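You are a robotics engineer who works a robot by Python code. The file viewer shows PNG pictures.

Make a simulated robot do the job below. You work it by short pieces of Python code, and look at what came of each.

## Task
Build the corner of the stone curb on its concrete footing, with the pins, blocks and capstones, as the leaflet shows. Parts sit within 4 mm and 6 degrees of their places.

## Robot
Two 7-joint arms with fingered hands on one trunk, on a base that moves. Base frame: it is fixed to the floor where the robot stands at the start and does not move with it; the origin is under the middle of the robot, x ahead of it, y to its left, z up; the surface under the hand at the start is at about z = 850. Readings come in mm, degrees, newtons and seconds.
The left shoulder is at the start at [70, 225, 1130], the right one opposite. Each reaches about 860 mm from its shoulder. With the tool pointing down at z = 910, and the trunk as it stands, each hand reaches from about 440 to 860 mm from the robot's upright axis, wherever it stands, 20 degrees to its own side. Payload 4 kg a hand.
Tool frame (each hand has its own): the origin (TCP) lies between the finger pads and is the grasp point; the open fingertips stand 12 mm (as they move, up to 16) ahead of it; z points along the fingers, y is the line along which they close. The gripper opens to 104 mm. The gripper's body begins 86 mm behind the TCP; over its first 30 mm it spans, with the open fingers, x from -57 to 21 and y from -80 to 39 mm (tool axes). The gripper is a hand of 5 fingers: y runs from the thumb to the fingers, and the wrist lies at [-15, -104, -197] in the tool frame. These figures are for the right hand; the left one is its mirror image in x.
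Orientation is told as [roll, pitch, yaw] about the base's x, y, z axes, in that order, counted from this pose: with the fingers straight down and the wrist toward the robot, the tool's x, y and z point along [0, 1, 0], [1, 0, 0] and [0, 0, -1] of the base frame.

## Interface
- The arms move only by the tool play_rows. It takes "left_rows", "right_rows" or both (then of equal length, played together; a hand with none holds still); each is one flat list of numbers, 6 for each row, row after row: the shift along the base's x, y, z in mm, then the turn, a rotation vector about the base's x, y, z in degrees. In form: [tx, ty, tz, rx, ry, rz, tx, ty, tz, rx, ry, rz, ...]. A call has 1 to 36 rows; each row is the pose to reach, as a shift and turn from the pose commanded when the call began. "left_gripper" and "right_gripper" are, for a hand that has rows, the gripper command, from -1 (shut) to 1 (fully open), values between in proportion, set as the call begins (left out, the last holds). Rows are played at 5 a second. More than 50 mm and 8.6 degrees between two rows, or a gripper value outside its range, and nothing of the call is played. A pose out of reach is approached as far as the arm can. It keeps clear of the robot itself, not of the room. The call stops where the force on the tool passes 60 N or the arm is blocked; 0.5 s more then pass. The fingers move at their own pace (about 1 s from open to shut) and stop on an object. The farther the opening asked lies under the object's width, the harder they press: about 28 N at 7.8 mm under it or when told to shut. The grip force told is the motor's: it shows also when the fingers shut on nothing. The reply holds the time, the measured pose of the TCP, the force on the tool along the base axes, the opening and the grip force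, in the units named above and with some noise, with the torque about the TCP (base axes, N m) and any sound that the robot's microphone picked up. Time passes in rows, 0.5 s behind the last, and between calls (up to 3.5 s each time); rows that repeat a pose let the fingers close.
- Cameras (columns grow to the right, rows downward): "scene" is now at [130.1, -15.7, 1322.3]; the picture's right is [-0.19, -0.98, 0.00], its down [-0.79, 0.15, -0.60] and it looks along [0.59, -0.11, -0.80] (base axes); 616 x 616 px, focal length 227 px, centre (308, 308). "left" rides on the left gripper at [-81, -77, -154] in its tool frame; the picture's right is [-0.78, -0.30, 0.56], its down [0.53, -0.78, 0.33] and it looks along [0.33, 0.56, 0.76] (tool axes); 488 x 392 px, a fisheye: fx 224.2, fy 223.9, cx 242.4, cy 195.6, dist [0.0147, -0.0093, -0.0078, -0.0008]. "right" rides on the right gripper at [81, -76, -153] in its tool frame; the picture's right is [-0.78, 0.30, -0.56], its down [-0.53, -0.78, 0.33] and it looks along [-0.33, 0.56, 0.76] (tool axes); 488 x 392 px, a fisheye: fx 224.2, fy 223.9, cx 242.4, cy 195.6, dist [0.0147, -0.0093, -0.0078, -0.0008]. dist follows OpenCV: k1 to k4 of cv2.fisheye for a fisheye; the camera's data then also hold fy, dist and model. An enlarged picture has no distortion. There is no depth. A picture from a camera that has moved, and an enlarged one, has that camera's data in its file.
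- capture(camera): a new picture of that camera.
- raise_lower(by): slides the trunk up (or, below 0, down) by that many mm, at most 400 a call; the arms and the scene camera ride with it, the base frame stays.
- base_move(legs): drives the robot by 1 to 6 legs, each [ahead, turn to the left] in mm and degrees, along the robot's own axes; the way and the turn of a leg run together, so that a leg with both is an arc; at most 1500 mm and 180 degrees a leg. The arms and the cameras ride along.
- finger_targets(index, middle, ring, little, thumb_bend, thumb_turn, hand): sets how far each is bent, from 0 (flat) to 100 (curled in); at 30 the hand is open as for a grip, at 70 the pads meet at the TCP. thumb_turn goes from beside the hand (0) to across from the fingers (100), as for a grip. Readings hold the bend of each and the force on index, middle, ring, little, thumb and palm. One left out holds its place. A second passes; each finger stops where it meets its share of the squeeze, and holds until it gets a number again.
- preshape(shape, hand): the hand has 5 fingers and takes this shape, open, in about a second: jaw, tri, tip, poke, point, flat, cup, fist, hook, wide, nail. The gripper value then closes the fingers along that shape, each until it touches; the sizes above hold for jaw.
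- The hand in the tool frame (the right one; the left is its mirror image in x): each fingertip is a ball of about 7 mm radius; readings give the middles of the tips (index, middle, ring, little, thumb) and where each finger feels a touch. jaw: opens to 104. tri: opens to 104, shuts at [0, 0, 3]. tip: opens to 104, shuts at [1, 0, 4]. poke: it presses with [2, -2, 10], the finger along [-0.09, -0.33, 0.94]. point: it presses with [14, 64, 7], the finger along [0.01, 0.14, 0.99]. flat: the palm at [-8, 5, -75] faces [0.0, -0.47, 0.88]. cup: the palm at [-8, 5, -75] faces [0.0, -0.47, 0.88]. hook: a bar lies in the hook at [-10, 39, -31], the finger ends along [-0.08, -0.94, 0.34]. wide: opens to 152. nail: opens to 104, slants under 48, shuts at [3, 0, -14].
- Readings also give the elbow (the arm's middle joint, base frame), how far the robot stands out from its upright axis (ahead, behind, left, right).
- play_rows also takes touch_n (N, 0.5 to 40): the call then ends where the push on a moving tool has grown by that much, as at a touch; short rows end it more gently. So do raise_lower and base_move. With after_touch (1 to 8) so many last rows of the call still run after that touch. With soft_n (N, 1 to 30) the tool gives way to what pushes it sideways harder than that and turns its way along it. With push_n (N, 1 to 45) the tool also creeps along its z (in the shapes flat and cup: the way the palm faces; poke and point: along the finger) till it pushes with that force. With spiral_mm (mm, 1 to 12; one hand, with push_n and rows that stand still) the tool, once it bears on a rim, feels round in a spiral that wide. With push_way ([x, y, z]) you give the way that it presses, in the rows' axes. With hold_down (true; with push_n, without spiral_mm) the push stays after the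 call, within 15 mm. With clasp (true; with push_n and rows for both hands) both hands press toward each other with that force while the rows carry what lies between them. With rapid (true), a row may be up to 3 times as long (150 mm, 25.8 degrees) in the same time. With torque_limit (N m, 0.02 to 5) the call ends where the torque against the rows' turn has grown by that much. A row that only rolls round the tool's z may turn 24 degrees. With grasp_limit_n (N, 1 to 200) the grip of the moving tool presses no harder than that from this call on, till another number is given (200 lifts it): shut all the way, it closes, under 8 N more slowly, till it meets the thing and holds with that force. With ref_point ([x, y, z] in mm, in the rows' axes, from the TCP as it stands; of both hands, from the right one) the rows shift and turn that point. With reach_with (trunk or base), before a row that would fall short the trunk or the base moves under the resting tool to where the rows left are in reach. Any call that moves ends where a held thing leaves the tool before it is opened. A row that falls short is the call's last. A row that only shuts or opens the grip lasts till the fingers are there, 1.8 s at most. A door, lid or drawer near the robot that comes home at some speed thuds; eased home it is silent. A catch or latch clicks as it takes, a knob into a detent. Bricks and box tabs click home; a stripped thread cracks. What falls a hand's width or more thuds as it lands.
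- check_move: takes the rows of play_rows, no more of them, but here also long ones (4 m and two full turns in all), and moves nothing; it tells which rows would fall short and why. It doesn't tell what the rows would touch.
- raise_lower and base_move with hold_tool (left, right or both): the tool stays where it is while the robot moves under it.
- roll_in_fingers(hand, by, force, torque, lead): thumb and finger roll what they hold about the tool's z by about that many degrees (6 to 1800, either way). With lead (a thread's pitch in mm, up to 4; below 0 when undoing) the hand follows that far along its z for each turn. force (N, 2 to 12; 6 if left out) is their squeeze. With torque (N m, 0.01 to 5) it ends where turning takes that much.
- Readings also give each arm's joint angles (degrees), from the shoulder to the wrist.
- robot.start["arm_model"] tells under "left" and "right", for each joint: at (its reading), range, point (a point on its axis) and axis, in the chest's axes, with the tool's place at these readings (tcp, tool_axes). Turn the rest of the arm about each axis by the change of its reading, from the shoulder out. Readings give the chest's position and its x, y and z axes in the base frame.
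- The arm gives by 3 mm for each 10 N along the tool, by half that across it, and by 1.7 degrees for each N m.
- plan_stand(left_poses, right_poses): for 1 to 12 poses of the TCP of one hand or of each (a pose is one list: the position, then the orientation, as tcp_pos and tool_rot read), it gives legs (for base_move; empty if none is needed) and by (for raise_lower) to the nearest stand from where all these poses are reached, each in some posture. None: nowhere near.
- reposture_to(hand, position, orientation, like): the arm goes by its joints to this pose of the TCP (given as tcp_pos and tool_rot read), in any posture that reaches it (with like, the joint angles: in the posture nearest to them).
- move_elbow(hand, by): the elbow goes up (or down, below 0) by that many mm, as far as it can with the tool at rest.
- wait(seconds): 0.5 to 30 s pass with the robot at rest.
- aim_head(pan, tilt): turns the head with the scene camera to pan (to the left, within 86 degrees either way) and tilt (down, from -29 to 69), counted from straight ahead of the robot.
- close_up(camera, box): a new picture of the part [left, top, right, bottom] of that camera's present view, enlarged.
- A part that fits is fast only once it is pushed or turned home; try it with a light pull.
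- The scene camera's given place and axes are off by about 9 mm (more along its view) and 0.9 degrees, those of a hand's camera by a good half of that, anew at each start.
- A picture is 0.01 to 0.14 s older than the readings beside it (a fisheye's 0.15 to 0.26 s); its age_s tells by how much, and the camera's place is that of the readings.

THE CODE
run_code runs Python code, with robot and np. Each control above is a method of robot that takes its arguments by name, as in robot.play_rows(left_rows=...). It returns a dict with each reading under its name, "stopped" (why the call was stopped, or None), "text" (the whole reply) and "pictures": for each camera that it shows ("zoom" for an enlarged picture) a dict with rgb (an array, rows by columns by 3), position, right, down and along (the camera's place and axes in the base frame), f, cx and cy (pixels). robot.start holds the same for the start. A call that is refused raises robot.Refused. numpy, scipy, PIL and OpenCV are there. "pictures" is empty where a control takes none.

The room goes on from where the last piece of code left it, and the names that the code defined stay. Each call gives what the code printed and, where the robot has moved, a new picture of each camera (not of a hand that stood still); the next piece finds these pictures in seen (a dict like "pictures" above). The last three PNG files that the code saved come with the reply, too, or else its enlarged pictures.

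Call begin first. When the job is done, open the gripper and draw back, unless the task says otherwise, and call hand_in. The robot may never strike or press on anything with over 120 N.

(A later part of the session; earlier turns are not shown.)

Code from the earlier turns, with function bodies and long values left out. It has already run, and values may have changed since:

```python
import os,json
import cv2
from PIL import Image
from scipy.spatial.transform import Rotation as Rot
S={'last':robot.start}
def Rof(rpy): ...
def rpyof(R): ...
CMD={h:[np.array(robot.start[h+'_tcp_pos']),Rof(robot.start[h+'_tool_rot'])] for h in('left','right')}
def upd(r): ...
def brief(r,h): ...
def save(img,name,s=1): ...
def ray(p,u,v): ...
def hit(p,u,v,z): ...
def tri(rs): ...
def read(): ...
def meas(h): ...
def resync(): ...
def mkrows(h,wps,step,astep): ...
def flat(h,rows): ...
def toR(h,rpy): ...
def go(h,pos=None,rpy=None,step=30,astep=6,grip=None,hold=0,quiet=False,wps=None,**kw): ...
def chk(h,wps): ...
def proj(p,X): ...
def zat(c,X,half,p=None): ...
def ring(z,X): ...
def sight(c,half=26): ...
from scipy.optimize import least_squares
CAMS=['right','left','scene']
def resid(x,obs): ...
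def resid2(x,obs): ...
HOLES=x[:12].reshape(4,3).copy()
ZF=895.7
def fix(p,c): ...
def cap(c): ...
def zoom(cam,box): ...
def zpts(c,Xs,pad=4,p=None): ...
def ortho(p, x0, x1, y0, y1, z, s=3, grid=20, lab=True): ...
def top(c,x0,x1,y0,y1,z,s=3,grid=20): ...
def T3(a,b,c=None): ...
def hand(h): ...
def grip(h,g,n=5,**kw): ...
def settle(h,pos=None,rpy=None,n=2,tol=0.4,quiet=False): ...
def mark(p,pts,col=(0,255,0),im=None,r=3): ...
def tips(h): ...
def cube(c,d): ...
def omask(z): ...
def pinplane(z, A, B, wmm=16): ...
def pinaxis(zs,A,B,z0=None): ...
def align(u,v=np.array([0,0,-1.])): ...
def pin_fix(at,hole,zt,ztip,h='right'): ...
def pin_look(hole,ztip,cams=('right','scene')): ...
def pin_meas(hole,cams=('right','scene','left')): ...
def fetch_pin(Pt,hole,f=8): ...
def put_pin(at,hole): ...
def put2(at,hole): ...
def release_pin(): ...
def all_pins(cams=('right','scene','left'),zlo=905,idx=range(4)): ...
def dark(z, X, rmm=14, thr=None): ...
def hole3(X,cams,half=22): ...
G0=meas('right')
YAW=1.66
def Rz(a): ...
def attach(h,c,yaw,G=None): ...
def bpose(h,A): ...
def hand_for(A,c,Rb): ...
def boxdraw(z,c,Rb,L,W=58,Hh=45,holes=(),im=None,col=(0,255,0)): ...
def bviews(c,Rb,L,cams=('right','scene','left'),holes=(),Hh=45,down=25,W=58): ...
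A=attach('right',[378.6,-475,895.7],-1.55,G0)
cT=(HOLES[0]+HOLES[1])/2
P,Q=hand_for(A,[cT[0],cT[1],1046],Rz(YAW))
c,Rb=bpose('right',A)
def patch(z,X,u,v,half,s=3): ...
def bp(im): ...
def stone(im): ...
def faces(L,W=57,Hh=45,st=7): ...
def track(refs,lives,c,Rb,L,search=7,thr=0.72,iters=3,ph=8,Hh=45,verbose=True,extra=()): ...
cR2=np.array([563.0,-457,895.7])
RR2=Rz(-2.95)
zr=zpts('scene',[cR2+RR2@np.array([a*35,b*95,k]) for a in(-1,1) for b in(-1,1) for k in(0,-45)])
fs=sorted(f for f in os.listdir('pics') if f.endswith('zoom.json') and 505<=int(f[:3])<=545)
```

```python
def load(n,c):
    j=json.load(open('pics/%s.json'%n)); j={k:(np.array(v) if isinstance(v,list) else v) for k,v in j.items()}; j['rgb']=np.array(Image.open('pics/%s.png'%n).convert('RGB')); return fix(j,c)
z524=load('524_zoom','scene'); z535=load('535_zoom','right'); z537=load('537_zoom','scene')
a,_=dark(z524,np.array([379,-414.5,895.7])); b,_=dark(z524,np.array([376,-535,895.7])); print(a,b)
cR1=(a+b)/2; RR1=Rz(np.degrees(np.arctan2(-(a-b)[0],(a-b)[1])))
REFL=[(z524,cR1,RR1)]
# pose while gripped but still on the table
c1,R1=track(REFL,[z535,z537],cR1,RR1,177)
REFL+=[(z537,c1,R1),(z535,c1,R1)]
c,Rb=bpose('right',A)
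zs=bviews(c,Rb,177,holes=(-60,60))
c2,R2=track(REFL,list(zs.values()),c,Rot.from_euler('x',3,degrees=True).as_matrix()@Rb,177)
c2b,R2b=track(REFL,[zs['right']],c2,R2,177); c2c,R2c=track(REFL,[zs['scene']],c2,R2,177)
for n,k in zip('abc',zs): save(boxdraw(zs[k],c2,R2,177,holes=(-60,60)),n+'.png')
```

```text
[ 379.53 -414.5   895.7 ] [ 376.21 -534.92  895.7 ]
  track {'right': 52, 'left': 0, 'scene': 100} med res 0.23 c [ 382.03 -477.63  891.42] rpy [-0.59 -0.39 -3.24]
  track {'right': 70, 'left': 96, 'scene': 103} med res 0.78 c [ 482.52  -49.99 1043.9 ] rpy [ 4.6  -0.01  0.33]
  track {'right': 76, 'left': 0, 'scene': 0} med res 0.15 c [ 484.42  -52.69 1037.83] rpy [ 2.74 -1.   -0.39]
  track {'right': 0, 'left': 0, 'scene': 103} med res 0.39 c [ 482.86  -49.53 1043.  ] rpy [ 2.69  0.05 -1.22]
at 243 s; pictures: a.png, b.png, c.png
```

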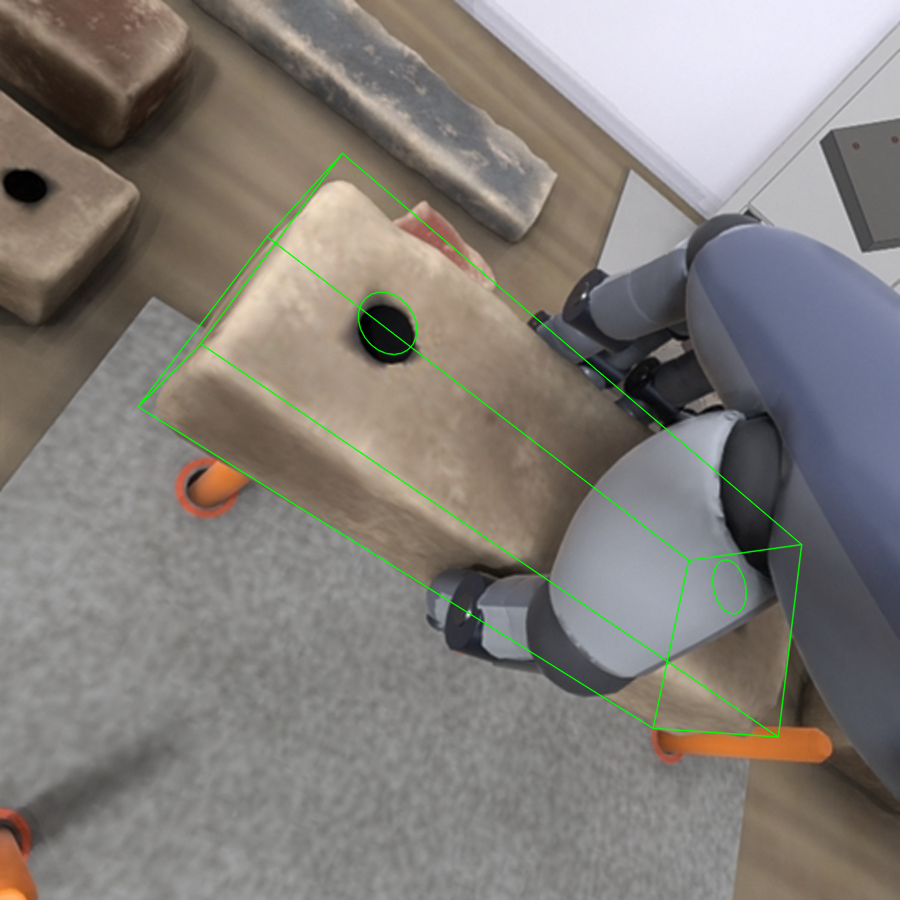

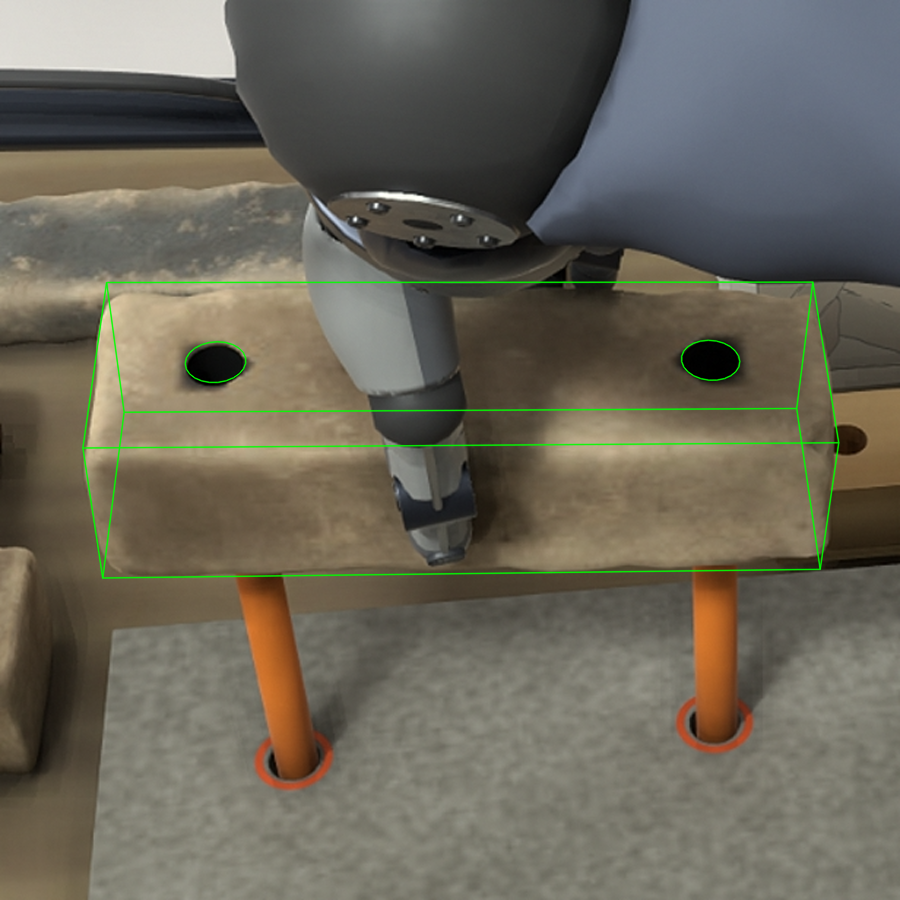

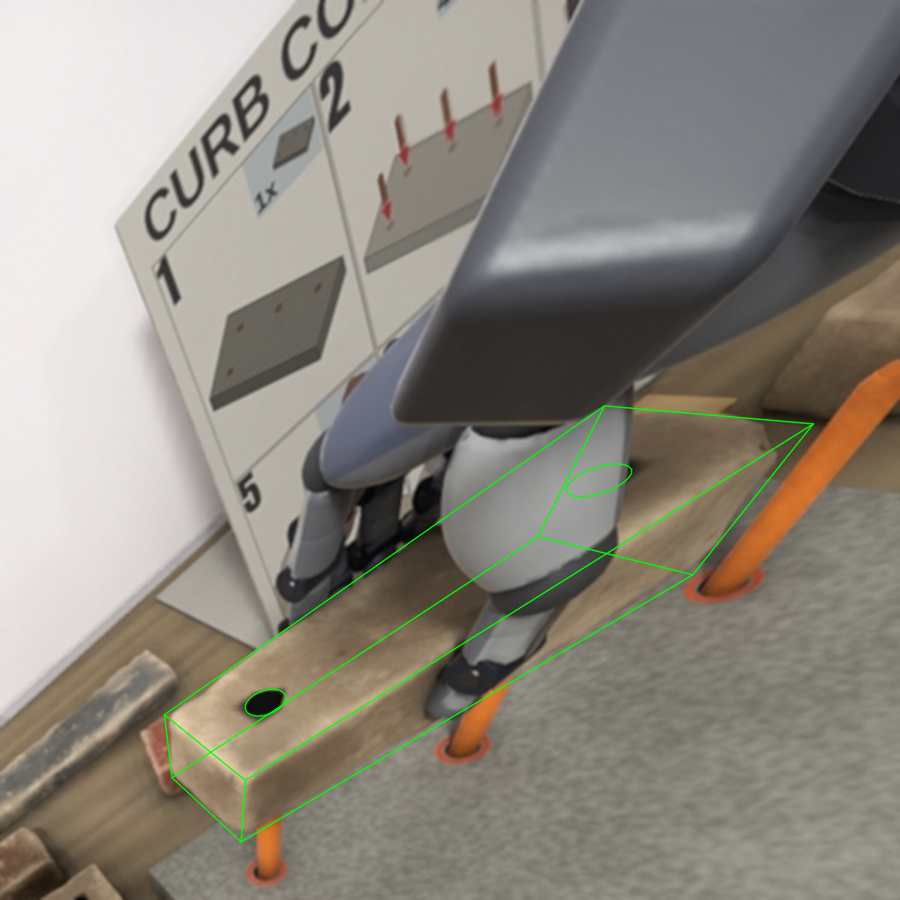

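```python
import inspect
def track(refs,lives,c,Rb,L,search=7,thr=0.72,iters=3,ph=8,Hh=45,verbose=True,extra=(),planar=False,W=57,mask=None):
    F=faces(L,W=W,Hh=Hh); s=3; mask=mask or stone
    RP={}
    for (z,c0,R0_) in refs:
        for i,(X,u,v,n) in enumerate(F):
            Xw=c0+R0_@X; d=z['position']-Xw; d/=np.linalg.norm(d)
            if d@(R0_@n)<0.3: continue
            p=patch(z,Xw,R0_@u,R0_@v,ph+2,s)
            if p is None or mask(p).mean()<0.96: continue
            RP.setdefault(i,[]).append((bp(p)[2*s:-2*s,2*s:-2*s],R0_.T@d))
    for it in range(iters):
        M=[]
        for z in lives:
            for i,(X,u,v,n) in enumerate(F):
                Xw=c+Rb@X; d=z['position']-Xw; d/=np.linalg.norm(d)
                if d@(Rb@n)<0.3 or i not in RP: continue
                t=max(RP[i],key=lambda a:a[1]@(Rb.T@d))[0]
                p=patch(z,Xw,Rb@u,Rb@v,ph+search,s)
                if p is None or mask(p[search*s:-search*s,search*s:-search*s]).mean()<0.9: continue
                m=cv2.matchTemplate(bp(p),t,cv2.TM_CCOEFF_NORMED); _,mx,_,(a,b)=cv2.minMaxLoc(m)
                if mx<thr or a in(0,m.shape[1]-1) or b in(0,m.shape[0]-1): continue
                da=(m[b,a-1]-m[b,a+1])/(2*(m[b,a-1]-2*mx+m[b,a+1])); db=(m[b-1,a]-m[b+1,a])/(2*(m[b-1,a]-2*mx+m[b+1,a]))
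                Y=Xw+Rb@u*((a+da)/s-search)+Rb@v*((b+db)/s-search); dd=Y-z['position']; M.append((X,z['position'],dd/np.linalg.norm(dd),z['cam']))
        M+=list(extra)
        if len(M)<6: print('  too few matches',len(M)); return c,Rb
        Xs=np.array([m[0] for m in M]); Os=np.array([m[1] for m in M]); Ds=np.array([m[2] for m in M])
        w=np.array([1,1,0,0,0,1.]) if planar else np.ones(6)
        def f(q0):
            q=q0*w; return np.r_[np.cross(c+q[:3]+Xs@(Rot.from_rotvec(np.radians(q[3:])).as_matrix()@Rb).T-Os,Ds).ravel(),q0*0.03]
        so=least_squares(f,np.zeros(6),loss='cauchy',f_scale=0.6); q=so.x*w
        e=np.linalg.norm(f(q)[:-6].reshape(-1,3),axis=1)
        c=c+q[:3]; Rb=Rot.from_rotvec(np.radians(q[3:])).as_matrix()@Rb; search=max(3,search-3)
    if verbose: print('  track',{k:sum(m[3]==k for m in M) for k in CAMS},'med res %.2f'%np.median(e),'c',c,'rpy',Rot.from_matrix(Rb).as_euler('xyz',degrees=True))
    return c,Rb
REFL=[(z524,cR1,RR1)]
cs,Rs=track(REFL,[z537],cR1,RR1,177,planar=True)
cr,Rr=track(REFL+[(z537,cs,Rs)],[z535],cR1,RR1,177,planar=True)
REFL+=[(z537,cs,Rs),(z535,cr,Rr)]
c2,R2=track(REFL,list(zs.values()),c2,R2,177)
for k in zs: track(REFL,[zs[k]],c2,R2,177)
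track(REFL,[zs['right'],zs['scene']],c2,R2,177)
for k in zs: print(k,dark(zs[k],c2+R2@np.array([0,60,0])))
print(dark(zs['scene'],c2+R2@np.array([0,-60,0])))
```

```text
track {'right': 0, 'left': 0, 'scene': 100} med res 0.05 c [ 379.63 -474.64  895.7 ] rpy [ 0.    0.   -2.77]
  track {'right': 72, 'left': 0, 'scene': 0} med res 0.17 c [ 379.21 -476.47  895.7 ] rpy [ 0.  0. -3.]
  track {'right': 49, 'left': 95, 'scene': 114} med res 0.61 c [ 482.43  -49.92 1044.03] rpy [ 4.43 -0.44  0.11]
  track {'right': 74, 'left': 0, 'scene': 0} med res 0.11 c [ 481.36  -51.52 1042.21] rpy [ 3.59 -0.95 -0.03]
  track {'right': 0, 'left': 0, 'scene': 117} med res 0.37 c [ 482.46  -49.6  1043.42] rpy [ 3.38 -0.22 -0.61]
  track {'right': 0, 'left': 97, 'scene': 0} med res 0.12 c [ 483.44  -50.38 1043.72] rpy [ 3.57 -0.17 -0.  ]
  track {'right': 71, 'left': 0, 'scene': 112} med res 0.46 c [ 480.03  -50.07 1045.58] rpy [ 5.16 -1.59  1.23]
right (array([ 479.65,    9.02, 1048.66]), np.float64(14.208731305506106))
scene (array([ 480.91,    9.93, 1048.66]), np.float64(14.46475257521479))
left (array([ 482.31,   10.48, 1048.66]), np.float64(14.003527564763871))
(array([ 482.34, -109.92, 1039.39]), np.float64(15.08218161984835))
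at 243 s; pictures: none, as the robot has not moved
```

```python
def est(h,A,refs,L,cams,holes=(),Hh=45,W=57,mask=None,search=7,keep=True):
    read(); c,Rb=bpose(h,A); zs=bviews(c,Rb,L,cams,holes,Hh)
    E=[track(refs,[zs[k]],c,Rb,L,Hh=Hh,W=W,mask=mask,search=search) for k in cams]
    cm=np.mean([e[0] for e in E],0); Rm=Rot.from_matrix(np.array([e[1] for e in E])).mean().as_matrix()
    print('  mean',cm,Rot.from_matrix(Rm).as_euler('xyz',degrees=True))
    for n,k in zip('abc',cams): save(boxdraw(zs[k],cm,Rm,L,58,Hh,holes),n+'.png')
    p,R=meas(h); S['zs']=zs; S['E']=E
    return (R.T@(cm-p),R.T@Rm)
def place(h,A,c,yaw,step=5,astep=2,**kw):
    CMD[h]=list(meas(h)); P,Q=hand_for(A,c,Rz(yaw)); return go(h,P,Q,step=step,astep=astep,**kw)
p,R=meas('right'); A=(R.T@(np.array([482.4,-50.3,1043.2])-p),R.T@Rot.from_euler('xyz',[3.5,-0.4,-0.2],degrees=True).as_matrix())
place('right',A,[481.6,-50.2,1033],2.0,hold=1)
A=est('right',A,REFL,177,('right','scene','left'),(-60,60))
for i in(0,1):
    at,sv=pinaxis([S['zs']['scene'],S['zs']['left']],np.r_[HOLES[i][:2],902],np.r_[HOLES[i][:2],950]); print(at(ZF)-HOLES[i],at(981))
```

```text
right t 243.4 stop None pos [476.4, -43.2, 1013.9] rot [-3.2, 0.2, 4.3] F [0.6, -0.4, -10.7] T [0.08, 0.02, 0.02] w 56.6 g 27.9
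  track {'right': 73, 'left': 0, 'scene': 0} med res 0.11 c [ 479.13  -50.88 1033.76] rpy [-0.08 -0.56  2.1 ]
  track {'right': 0, 'left': 0, 'scene': 112} med res 0.41 c [ 481.48  -49.62 1033.82] rpy [-0.23  0.56  1.75]
  track {'right': 0, 'left': 81, 'scene': 0} med res 0.11 c [ 482.49  -50.6  1033.83] rpy [-0.19  0.21  2.21]
  mean [ 481.03  -50.37 1033.8 ] [-0.17  0.07  2.02]
   n,w [(27, np.float64(11.2)), (14, np.float64(10.9))]
[-1.72 -1.01  0.  ] [480.43   9.78 981.  ]
   n,w [(26, np.float64(11.3)), (4, np.float64(11.4))]
[ 1.57 -0.63  0.  ] [ 466.75 -109.13  981.  ]
at 244 s; pictures: scene, right, a.png, b.png, c.png
```

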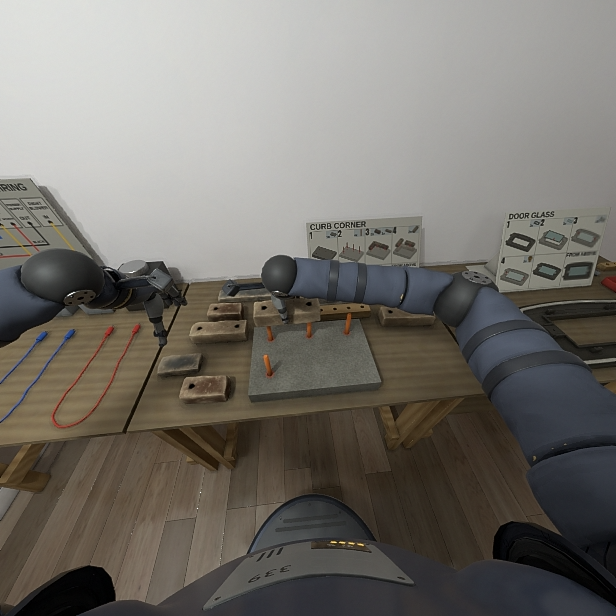

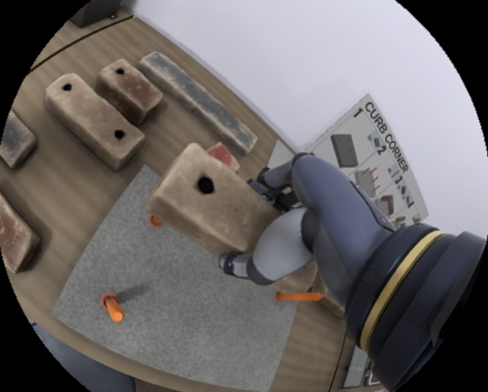

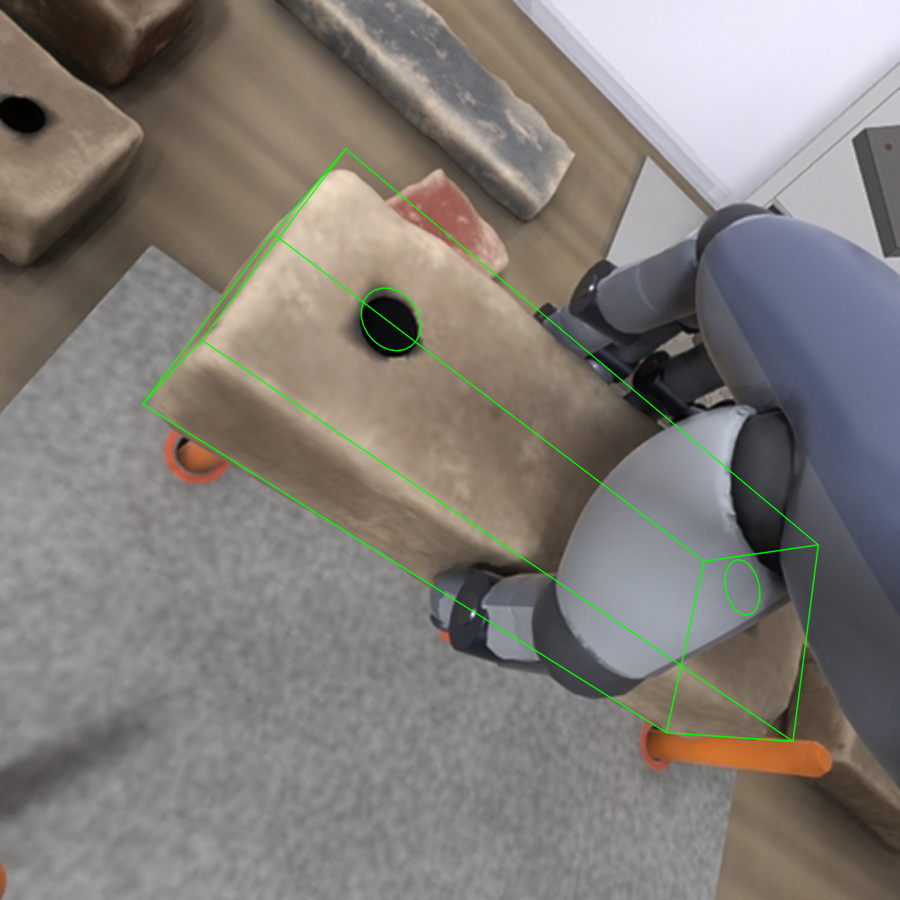

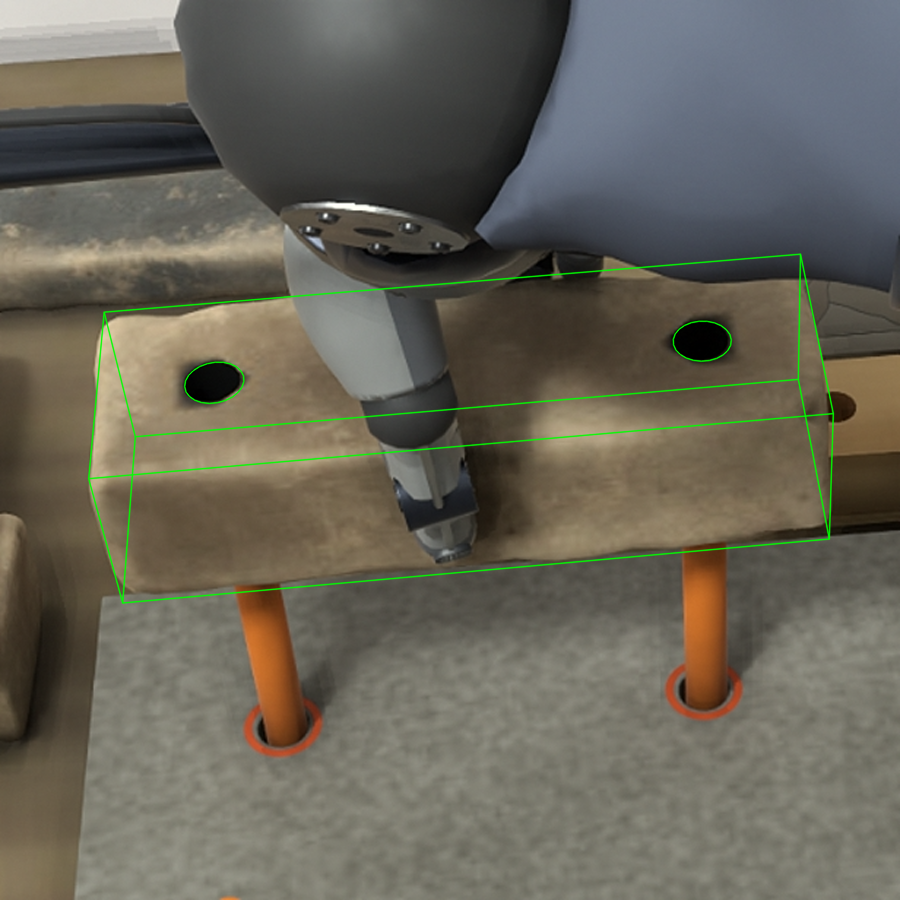

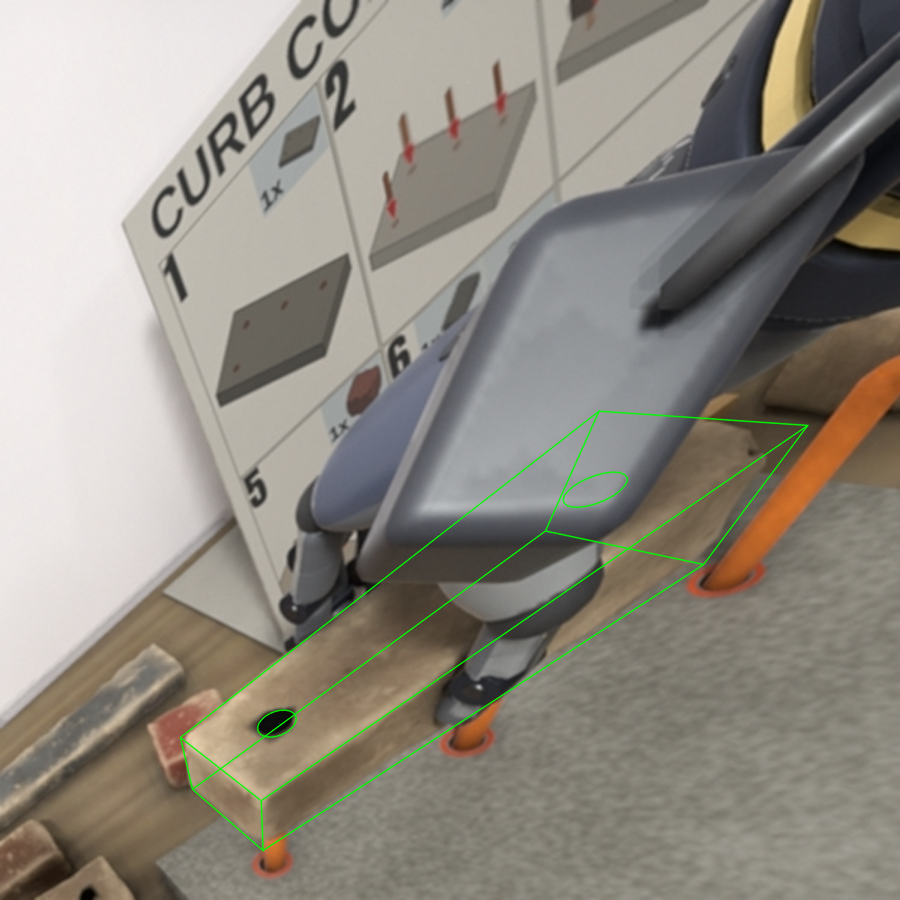

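```python
r=go('right',CMD['right'][0]+[0.4,0,-30],step=2,touch_n=4); hand('right')
A=est('right',A,REFL,177,('right','scene','left'),(-60,60))
```

```text
right t 247.5 stop None pos [477.5, -44.5, 984.5] rot [-3.1, 0.2, 4.2] F [0.1, 1.6, -10.4] T [0.06, 0.05, -0.03] w 56.8 g 28.1
 w 56.8 g 28.1 ff [5.1, 14.9, 3.1, 0.1, 23.2, 0.0] tips [[6.1, 39.0, 6.8], [-11.2, 37.7, 4.4], [-27.1, 37.2, -0.5], [-41.6, 40.8, -12.4], [-0.4, -30.5, 3.0]]
  right_touch [[7.6, 32.6, -19.3], [-10.1, 33.0, 4.0], [-27.5, 32.5, 0.8], None, [0.1, -24.8, 3.8]]
  track {'right': 74, 'left': 0, 'scene': 0} med res 0.08 c [ 480.95  -50.57 1002.8 ] rpy [-0.7  -0.85  1.85]
  track {'right': 0, 'left': 0, 'scene': 101} med res 0.50 c [ 482.76  -49.37 1002.75] rpy [-0.05  0.28  2.23]
  track {'right': 0, 'left': 50, 'scene': 0} med res 0.23 c [ 483.36  -50.88 1002.97] rpy [-0.95  0.26  1.8 ]
  mean [ 482.36  -50.28 1002.84] [-0.57 -0.11  1.96]
at 248 s; pictures: scene, right, a.png, b.png, c.png
```

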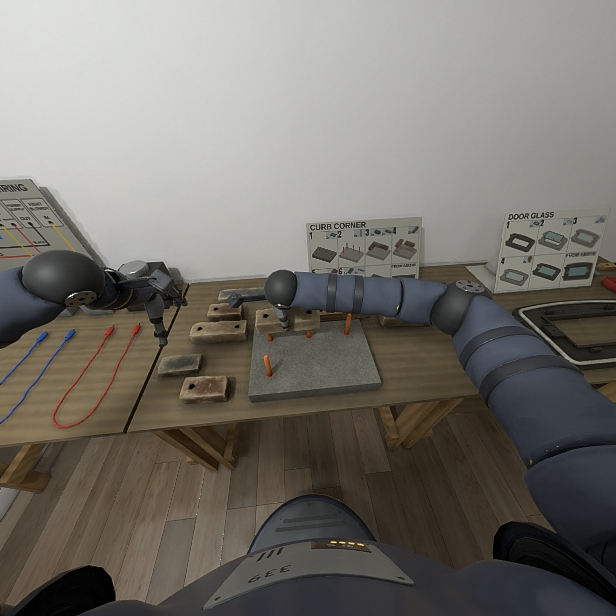

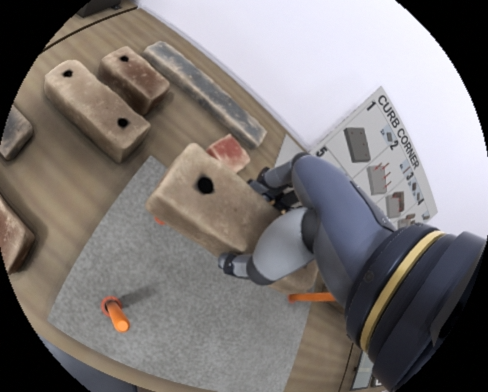

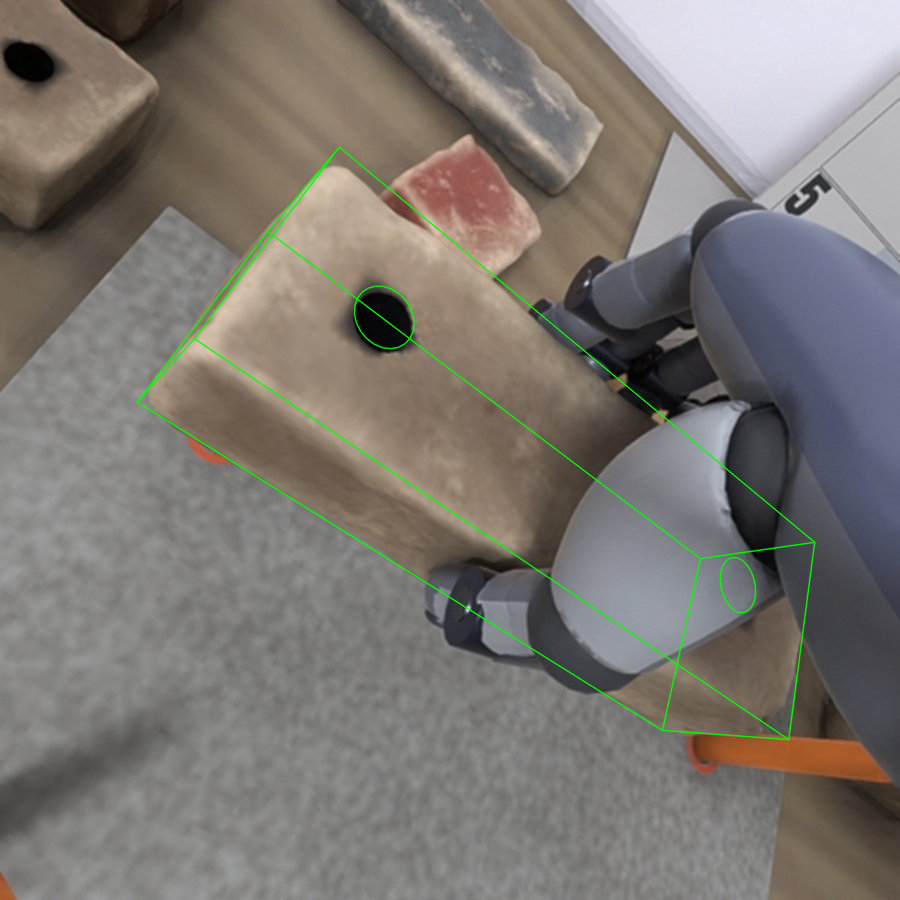

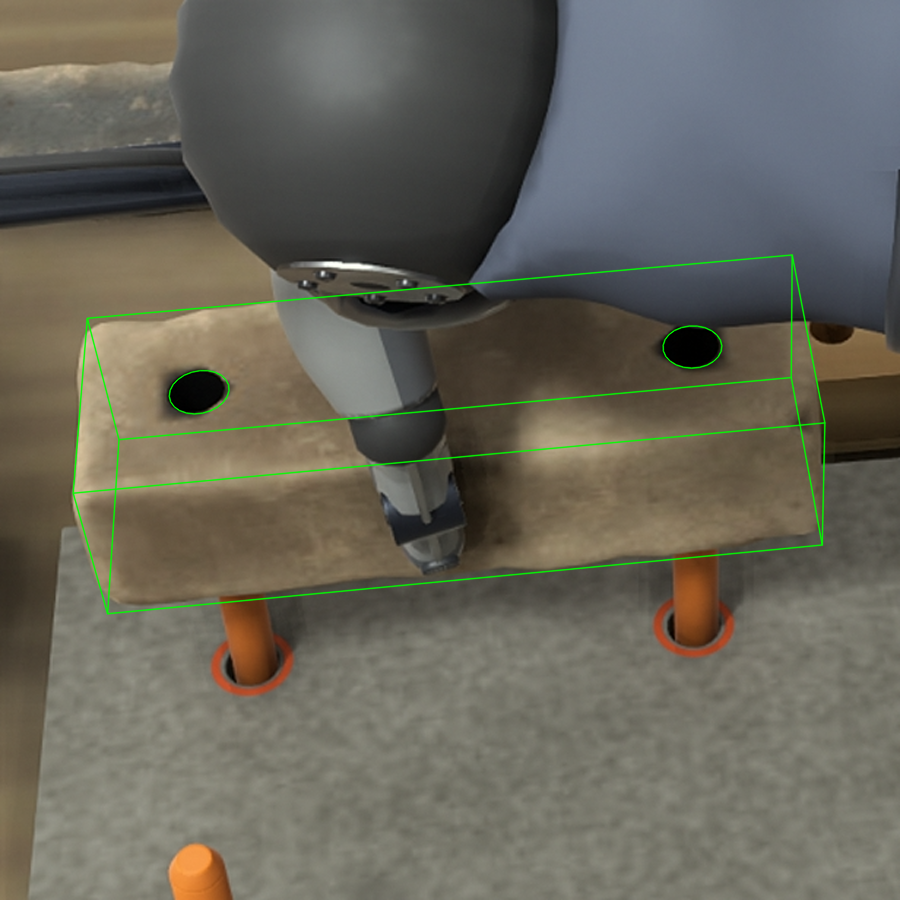

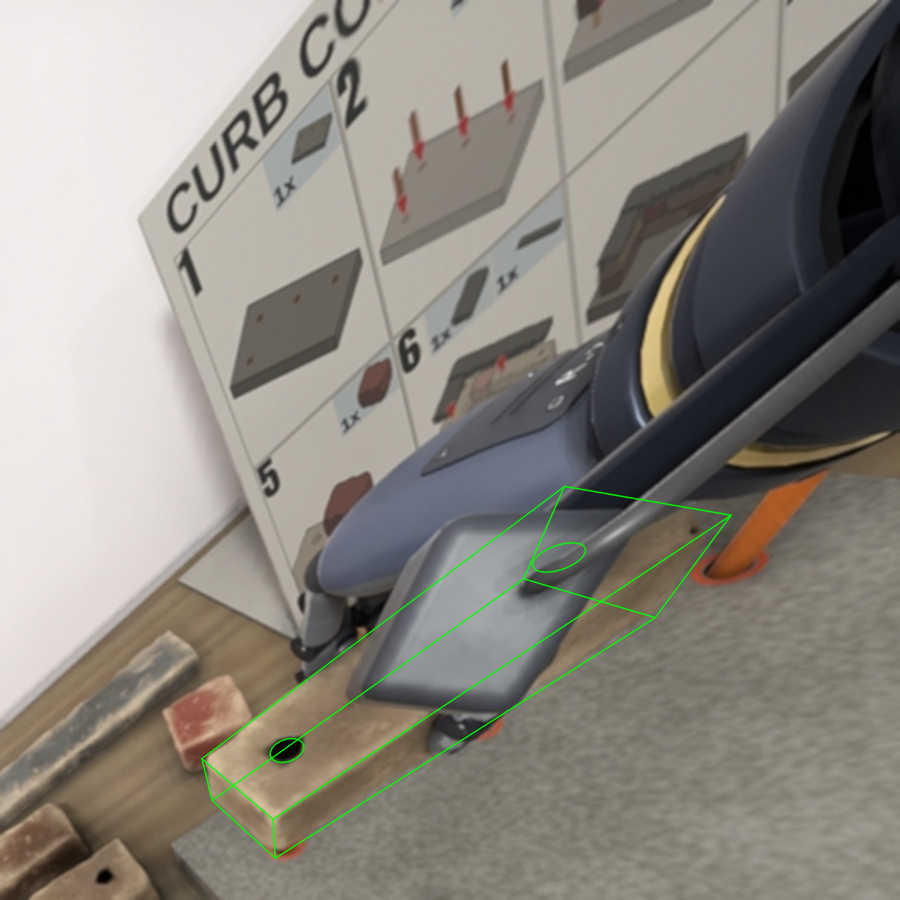

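```python
r=place('right',A,[481.8,-49.6,936],1.7,step=3,touch_n=7); hand('right')
brief(read(),'right'); print(bpose('right',A)[0])
```

```text
right t 253.1 stop None pos [477.4, -41.4, 919.9] rot [-2.2, 0.6, 3.7] F [1.5, 0.1, -4.1] T [0.0, 0.18, -0.03] w 56.4 g 27.4
 w 56.4 g 27.4 ff [5.7, 15.0, 2.7, 0.0, 22.8, 0.1] tips [[6.1, 39.0, 6.8], [-11.2, 37.7, 4.4], [-27.1, 37.2, -0.5], [-41.6, 40.8, -12.4], [-0.4, -30.5, 3.0]]
  right_touch [[7.6, 32.7, -18.7], [-11.1, 32.7, 3.4], [-26.7, 32.2, -0.6], None, [0.1, -25.0, 3.3]]
right t 253.6 stop None pos [477.3, -41.4, 919.9] rot [-2.3, 0.7, 3.7] F [0.6, 0.6, -3.6] T [0.04, 0.09, -0.01] w 56.5 g 28.2
[482.38 -47.66 938.01]
at 254 s; pictures: scene, right
```

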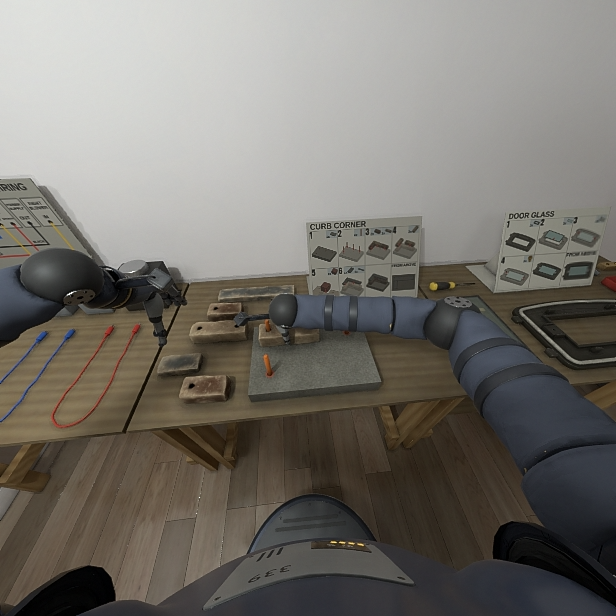

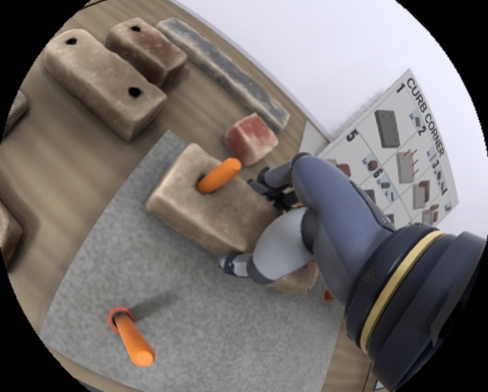

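```python
go('right',CMD['right'][0]+[0,0,-1.5],step=1,hold=2)
grip('right',0.65,n=5)
go('right',CMD['right'][0]+[0,0,110],step=15)
go('right',[400,-400,1080],[0,0,0]); read()
a,z=top('scene',320,560,-290,80,939,3); save(a,'a.png')
c,Rb=np.array([481.8,-49.4,939.5]),Rz(1.66)
zs=bviews(c,Rb,177,('scene','left','right'),(-60,60),down=0)
for k in zs: track(REFL,[zs[k]],c,Rb,177)
```

```text
right t 254.4 stop None pos [477.2, -41.4, 919.6] rot [-2.3, 0.6, 3.7] F [1.5, 0.1, 0.2] T [0.02, 0.09, -0.04] w 56.7 g 27.8
right t 258.9 stop None pos [477.4, -41.2, 919.5] rot [-2.4, 0.3, 3.8] F [0.7, 0.6, 0.6] T [-0.02, 0.04, 0.0] w 87.2 g 0.0
 w 87.2 g 0.0 ff [0.0, 0.1, 0.0, 0.0, 0.0, 0.0] tips [[5.9, 49.6, 4.2], [-11.3, 49.9, 4.2], [-28.5, 50.1, 1.9], [-43.5, 50.4, -16.4], [-0.7, -50.8, 3.1]]
  right_touch [[7.2, 33.5, -19.8], [-10.7, 33.8, 4.5], [-27.7, 32.5, -0.5], None, [-0.2, -24.6, 3.2]]
right t 261.0 stop None pos [476.1, -42.1, 1028.0] rot [-2.4, 0.3, 3.8] F [0.9, -0.2, 0.2] T [0.0, 0.02, -0.01] w 87.2 g 0.1
right t 264.1 stop None pos [399.9, -398.6, 1079.9] rot [0.0, 0.0, 0.2] F [0.2, 0.5, -0.2] T [-0.01, 0.02, -0.01] w 87.2 g 0.1
  track {'right': 0, 'left': 0, 'scene': 140} med res 0.48 c [481.13 -48.44 939.68] rpy [0.49 0.22 1.68]
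  track {'right': 0, 'left': 94, 'scene': 0} med res 0.11 c [480.33 -48.95 941.06] rpy [0.16 0.3  1.99]
  track {'right': 98, 'left': 0, 'scene': 0} med res 0.47 c [481.79 -46.03 939.82] rpy [1.11 2.12 2.35]
at 265 s; pictures: scene, right, a.png, b.png, c.png
```

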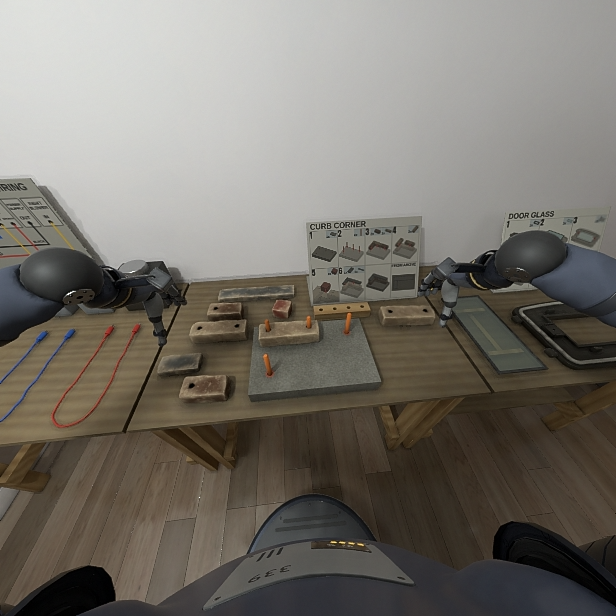

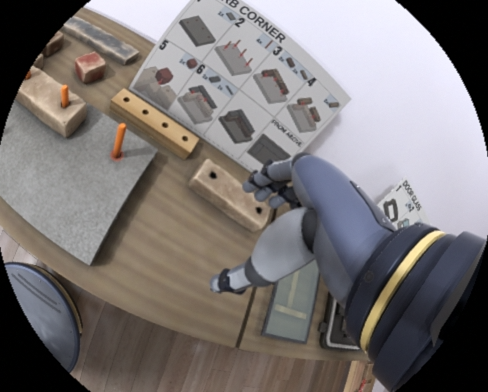

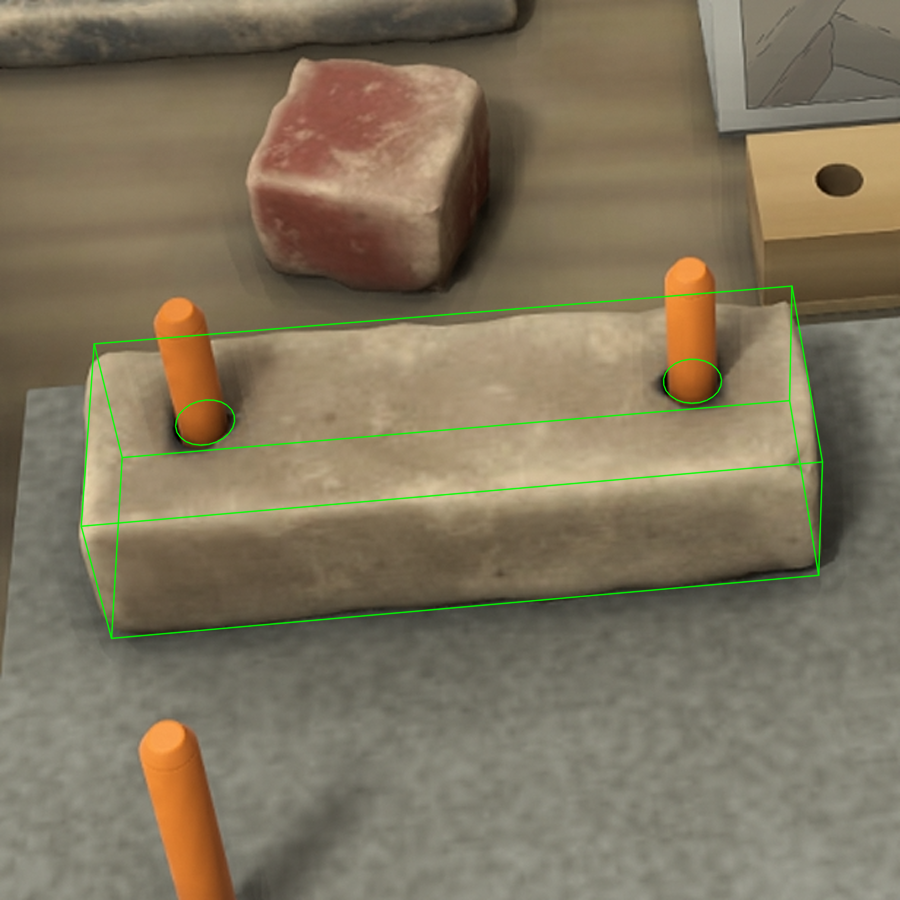

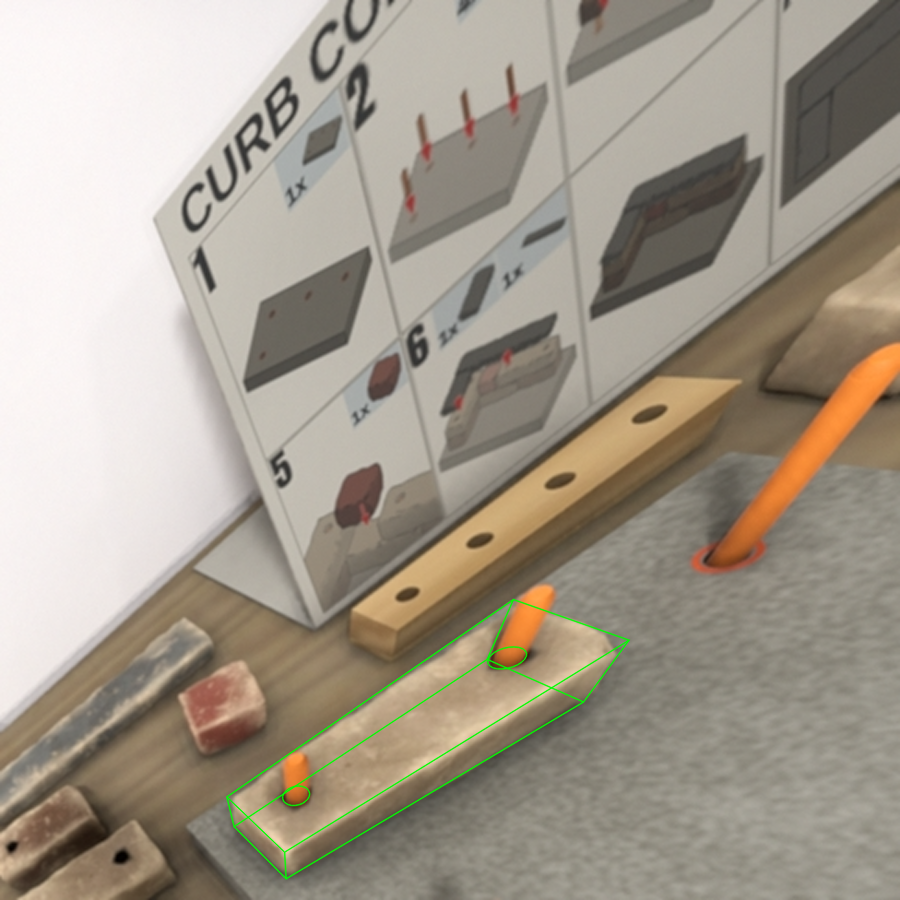

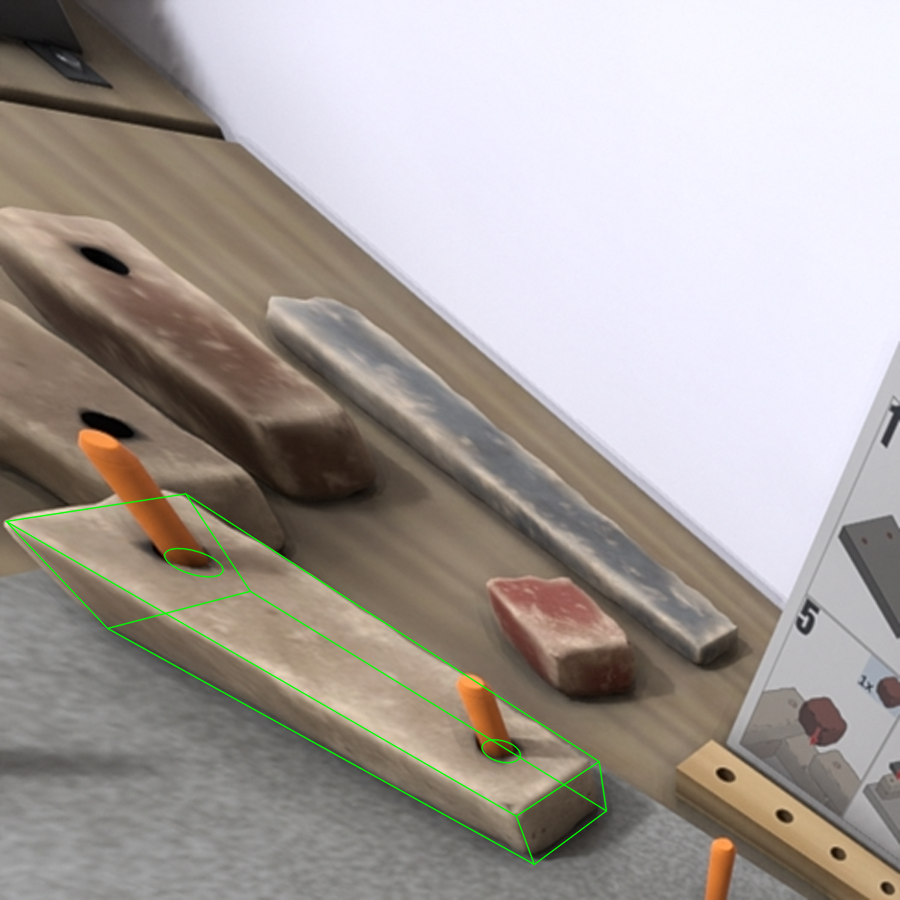

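```python
go('left',[380,260,1060],[0,0,0]); read()
a,zSn=top('scene',295,385,105,255,895.7,6,10); b,zSnL=top('left',295,385,105,255,895.7,6,10); save(np.vstack([a,b]),'a.png')
go('left',[600,290,1060],[0,0,0]); read()
a,zSf=top('scene',585,675,105,255,895.7,6,10); b,zSfL=top('left',585,675,105,255,895.7,6,10); save(np.vstack([a,b]),'b.png')
```

```text
left t 266.3 stop None pos [379.0, 258.8, 1059.3] rot [0.2, -0.1, 0.2] F [-0.8, 0.0, -0.3] T [-0.01, 0.03, -0.01] w 103.6 g 0.0
left t 268.9 stop None pos [598.1, 288.5, 1060.0] rot [0.1, 0.1, 0.1] F [0.0, -0.2, 0.2] T [-0.01, 0.03, -0.04] w 103.6 g 0.1
at 269 s; pictures: scene, left, a.png, b.png
```

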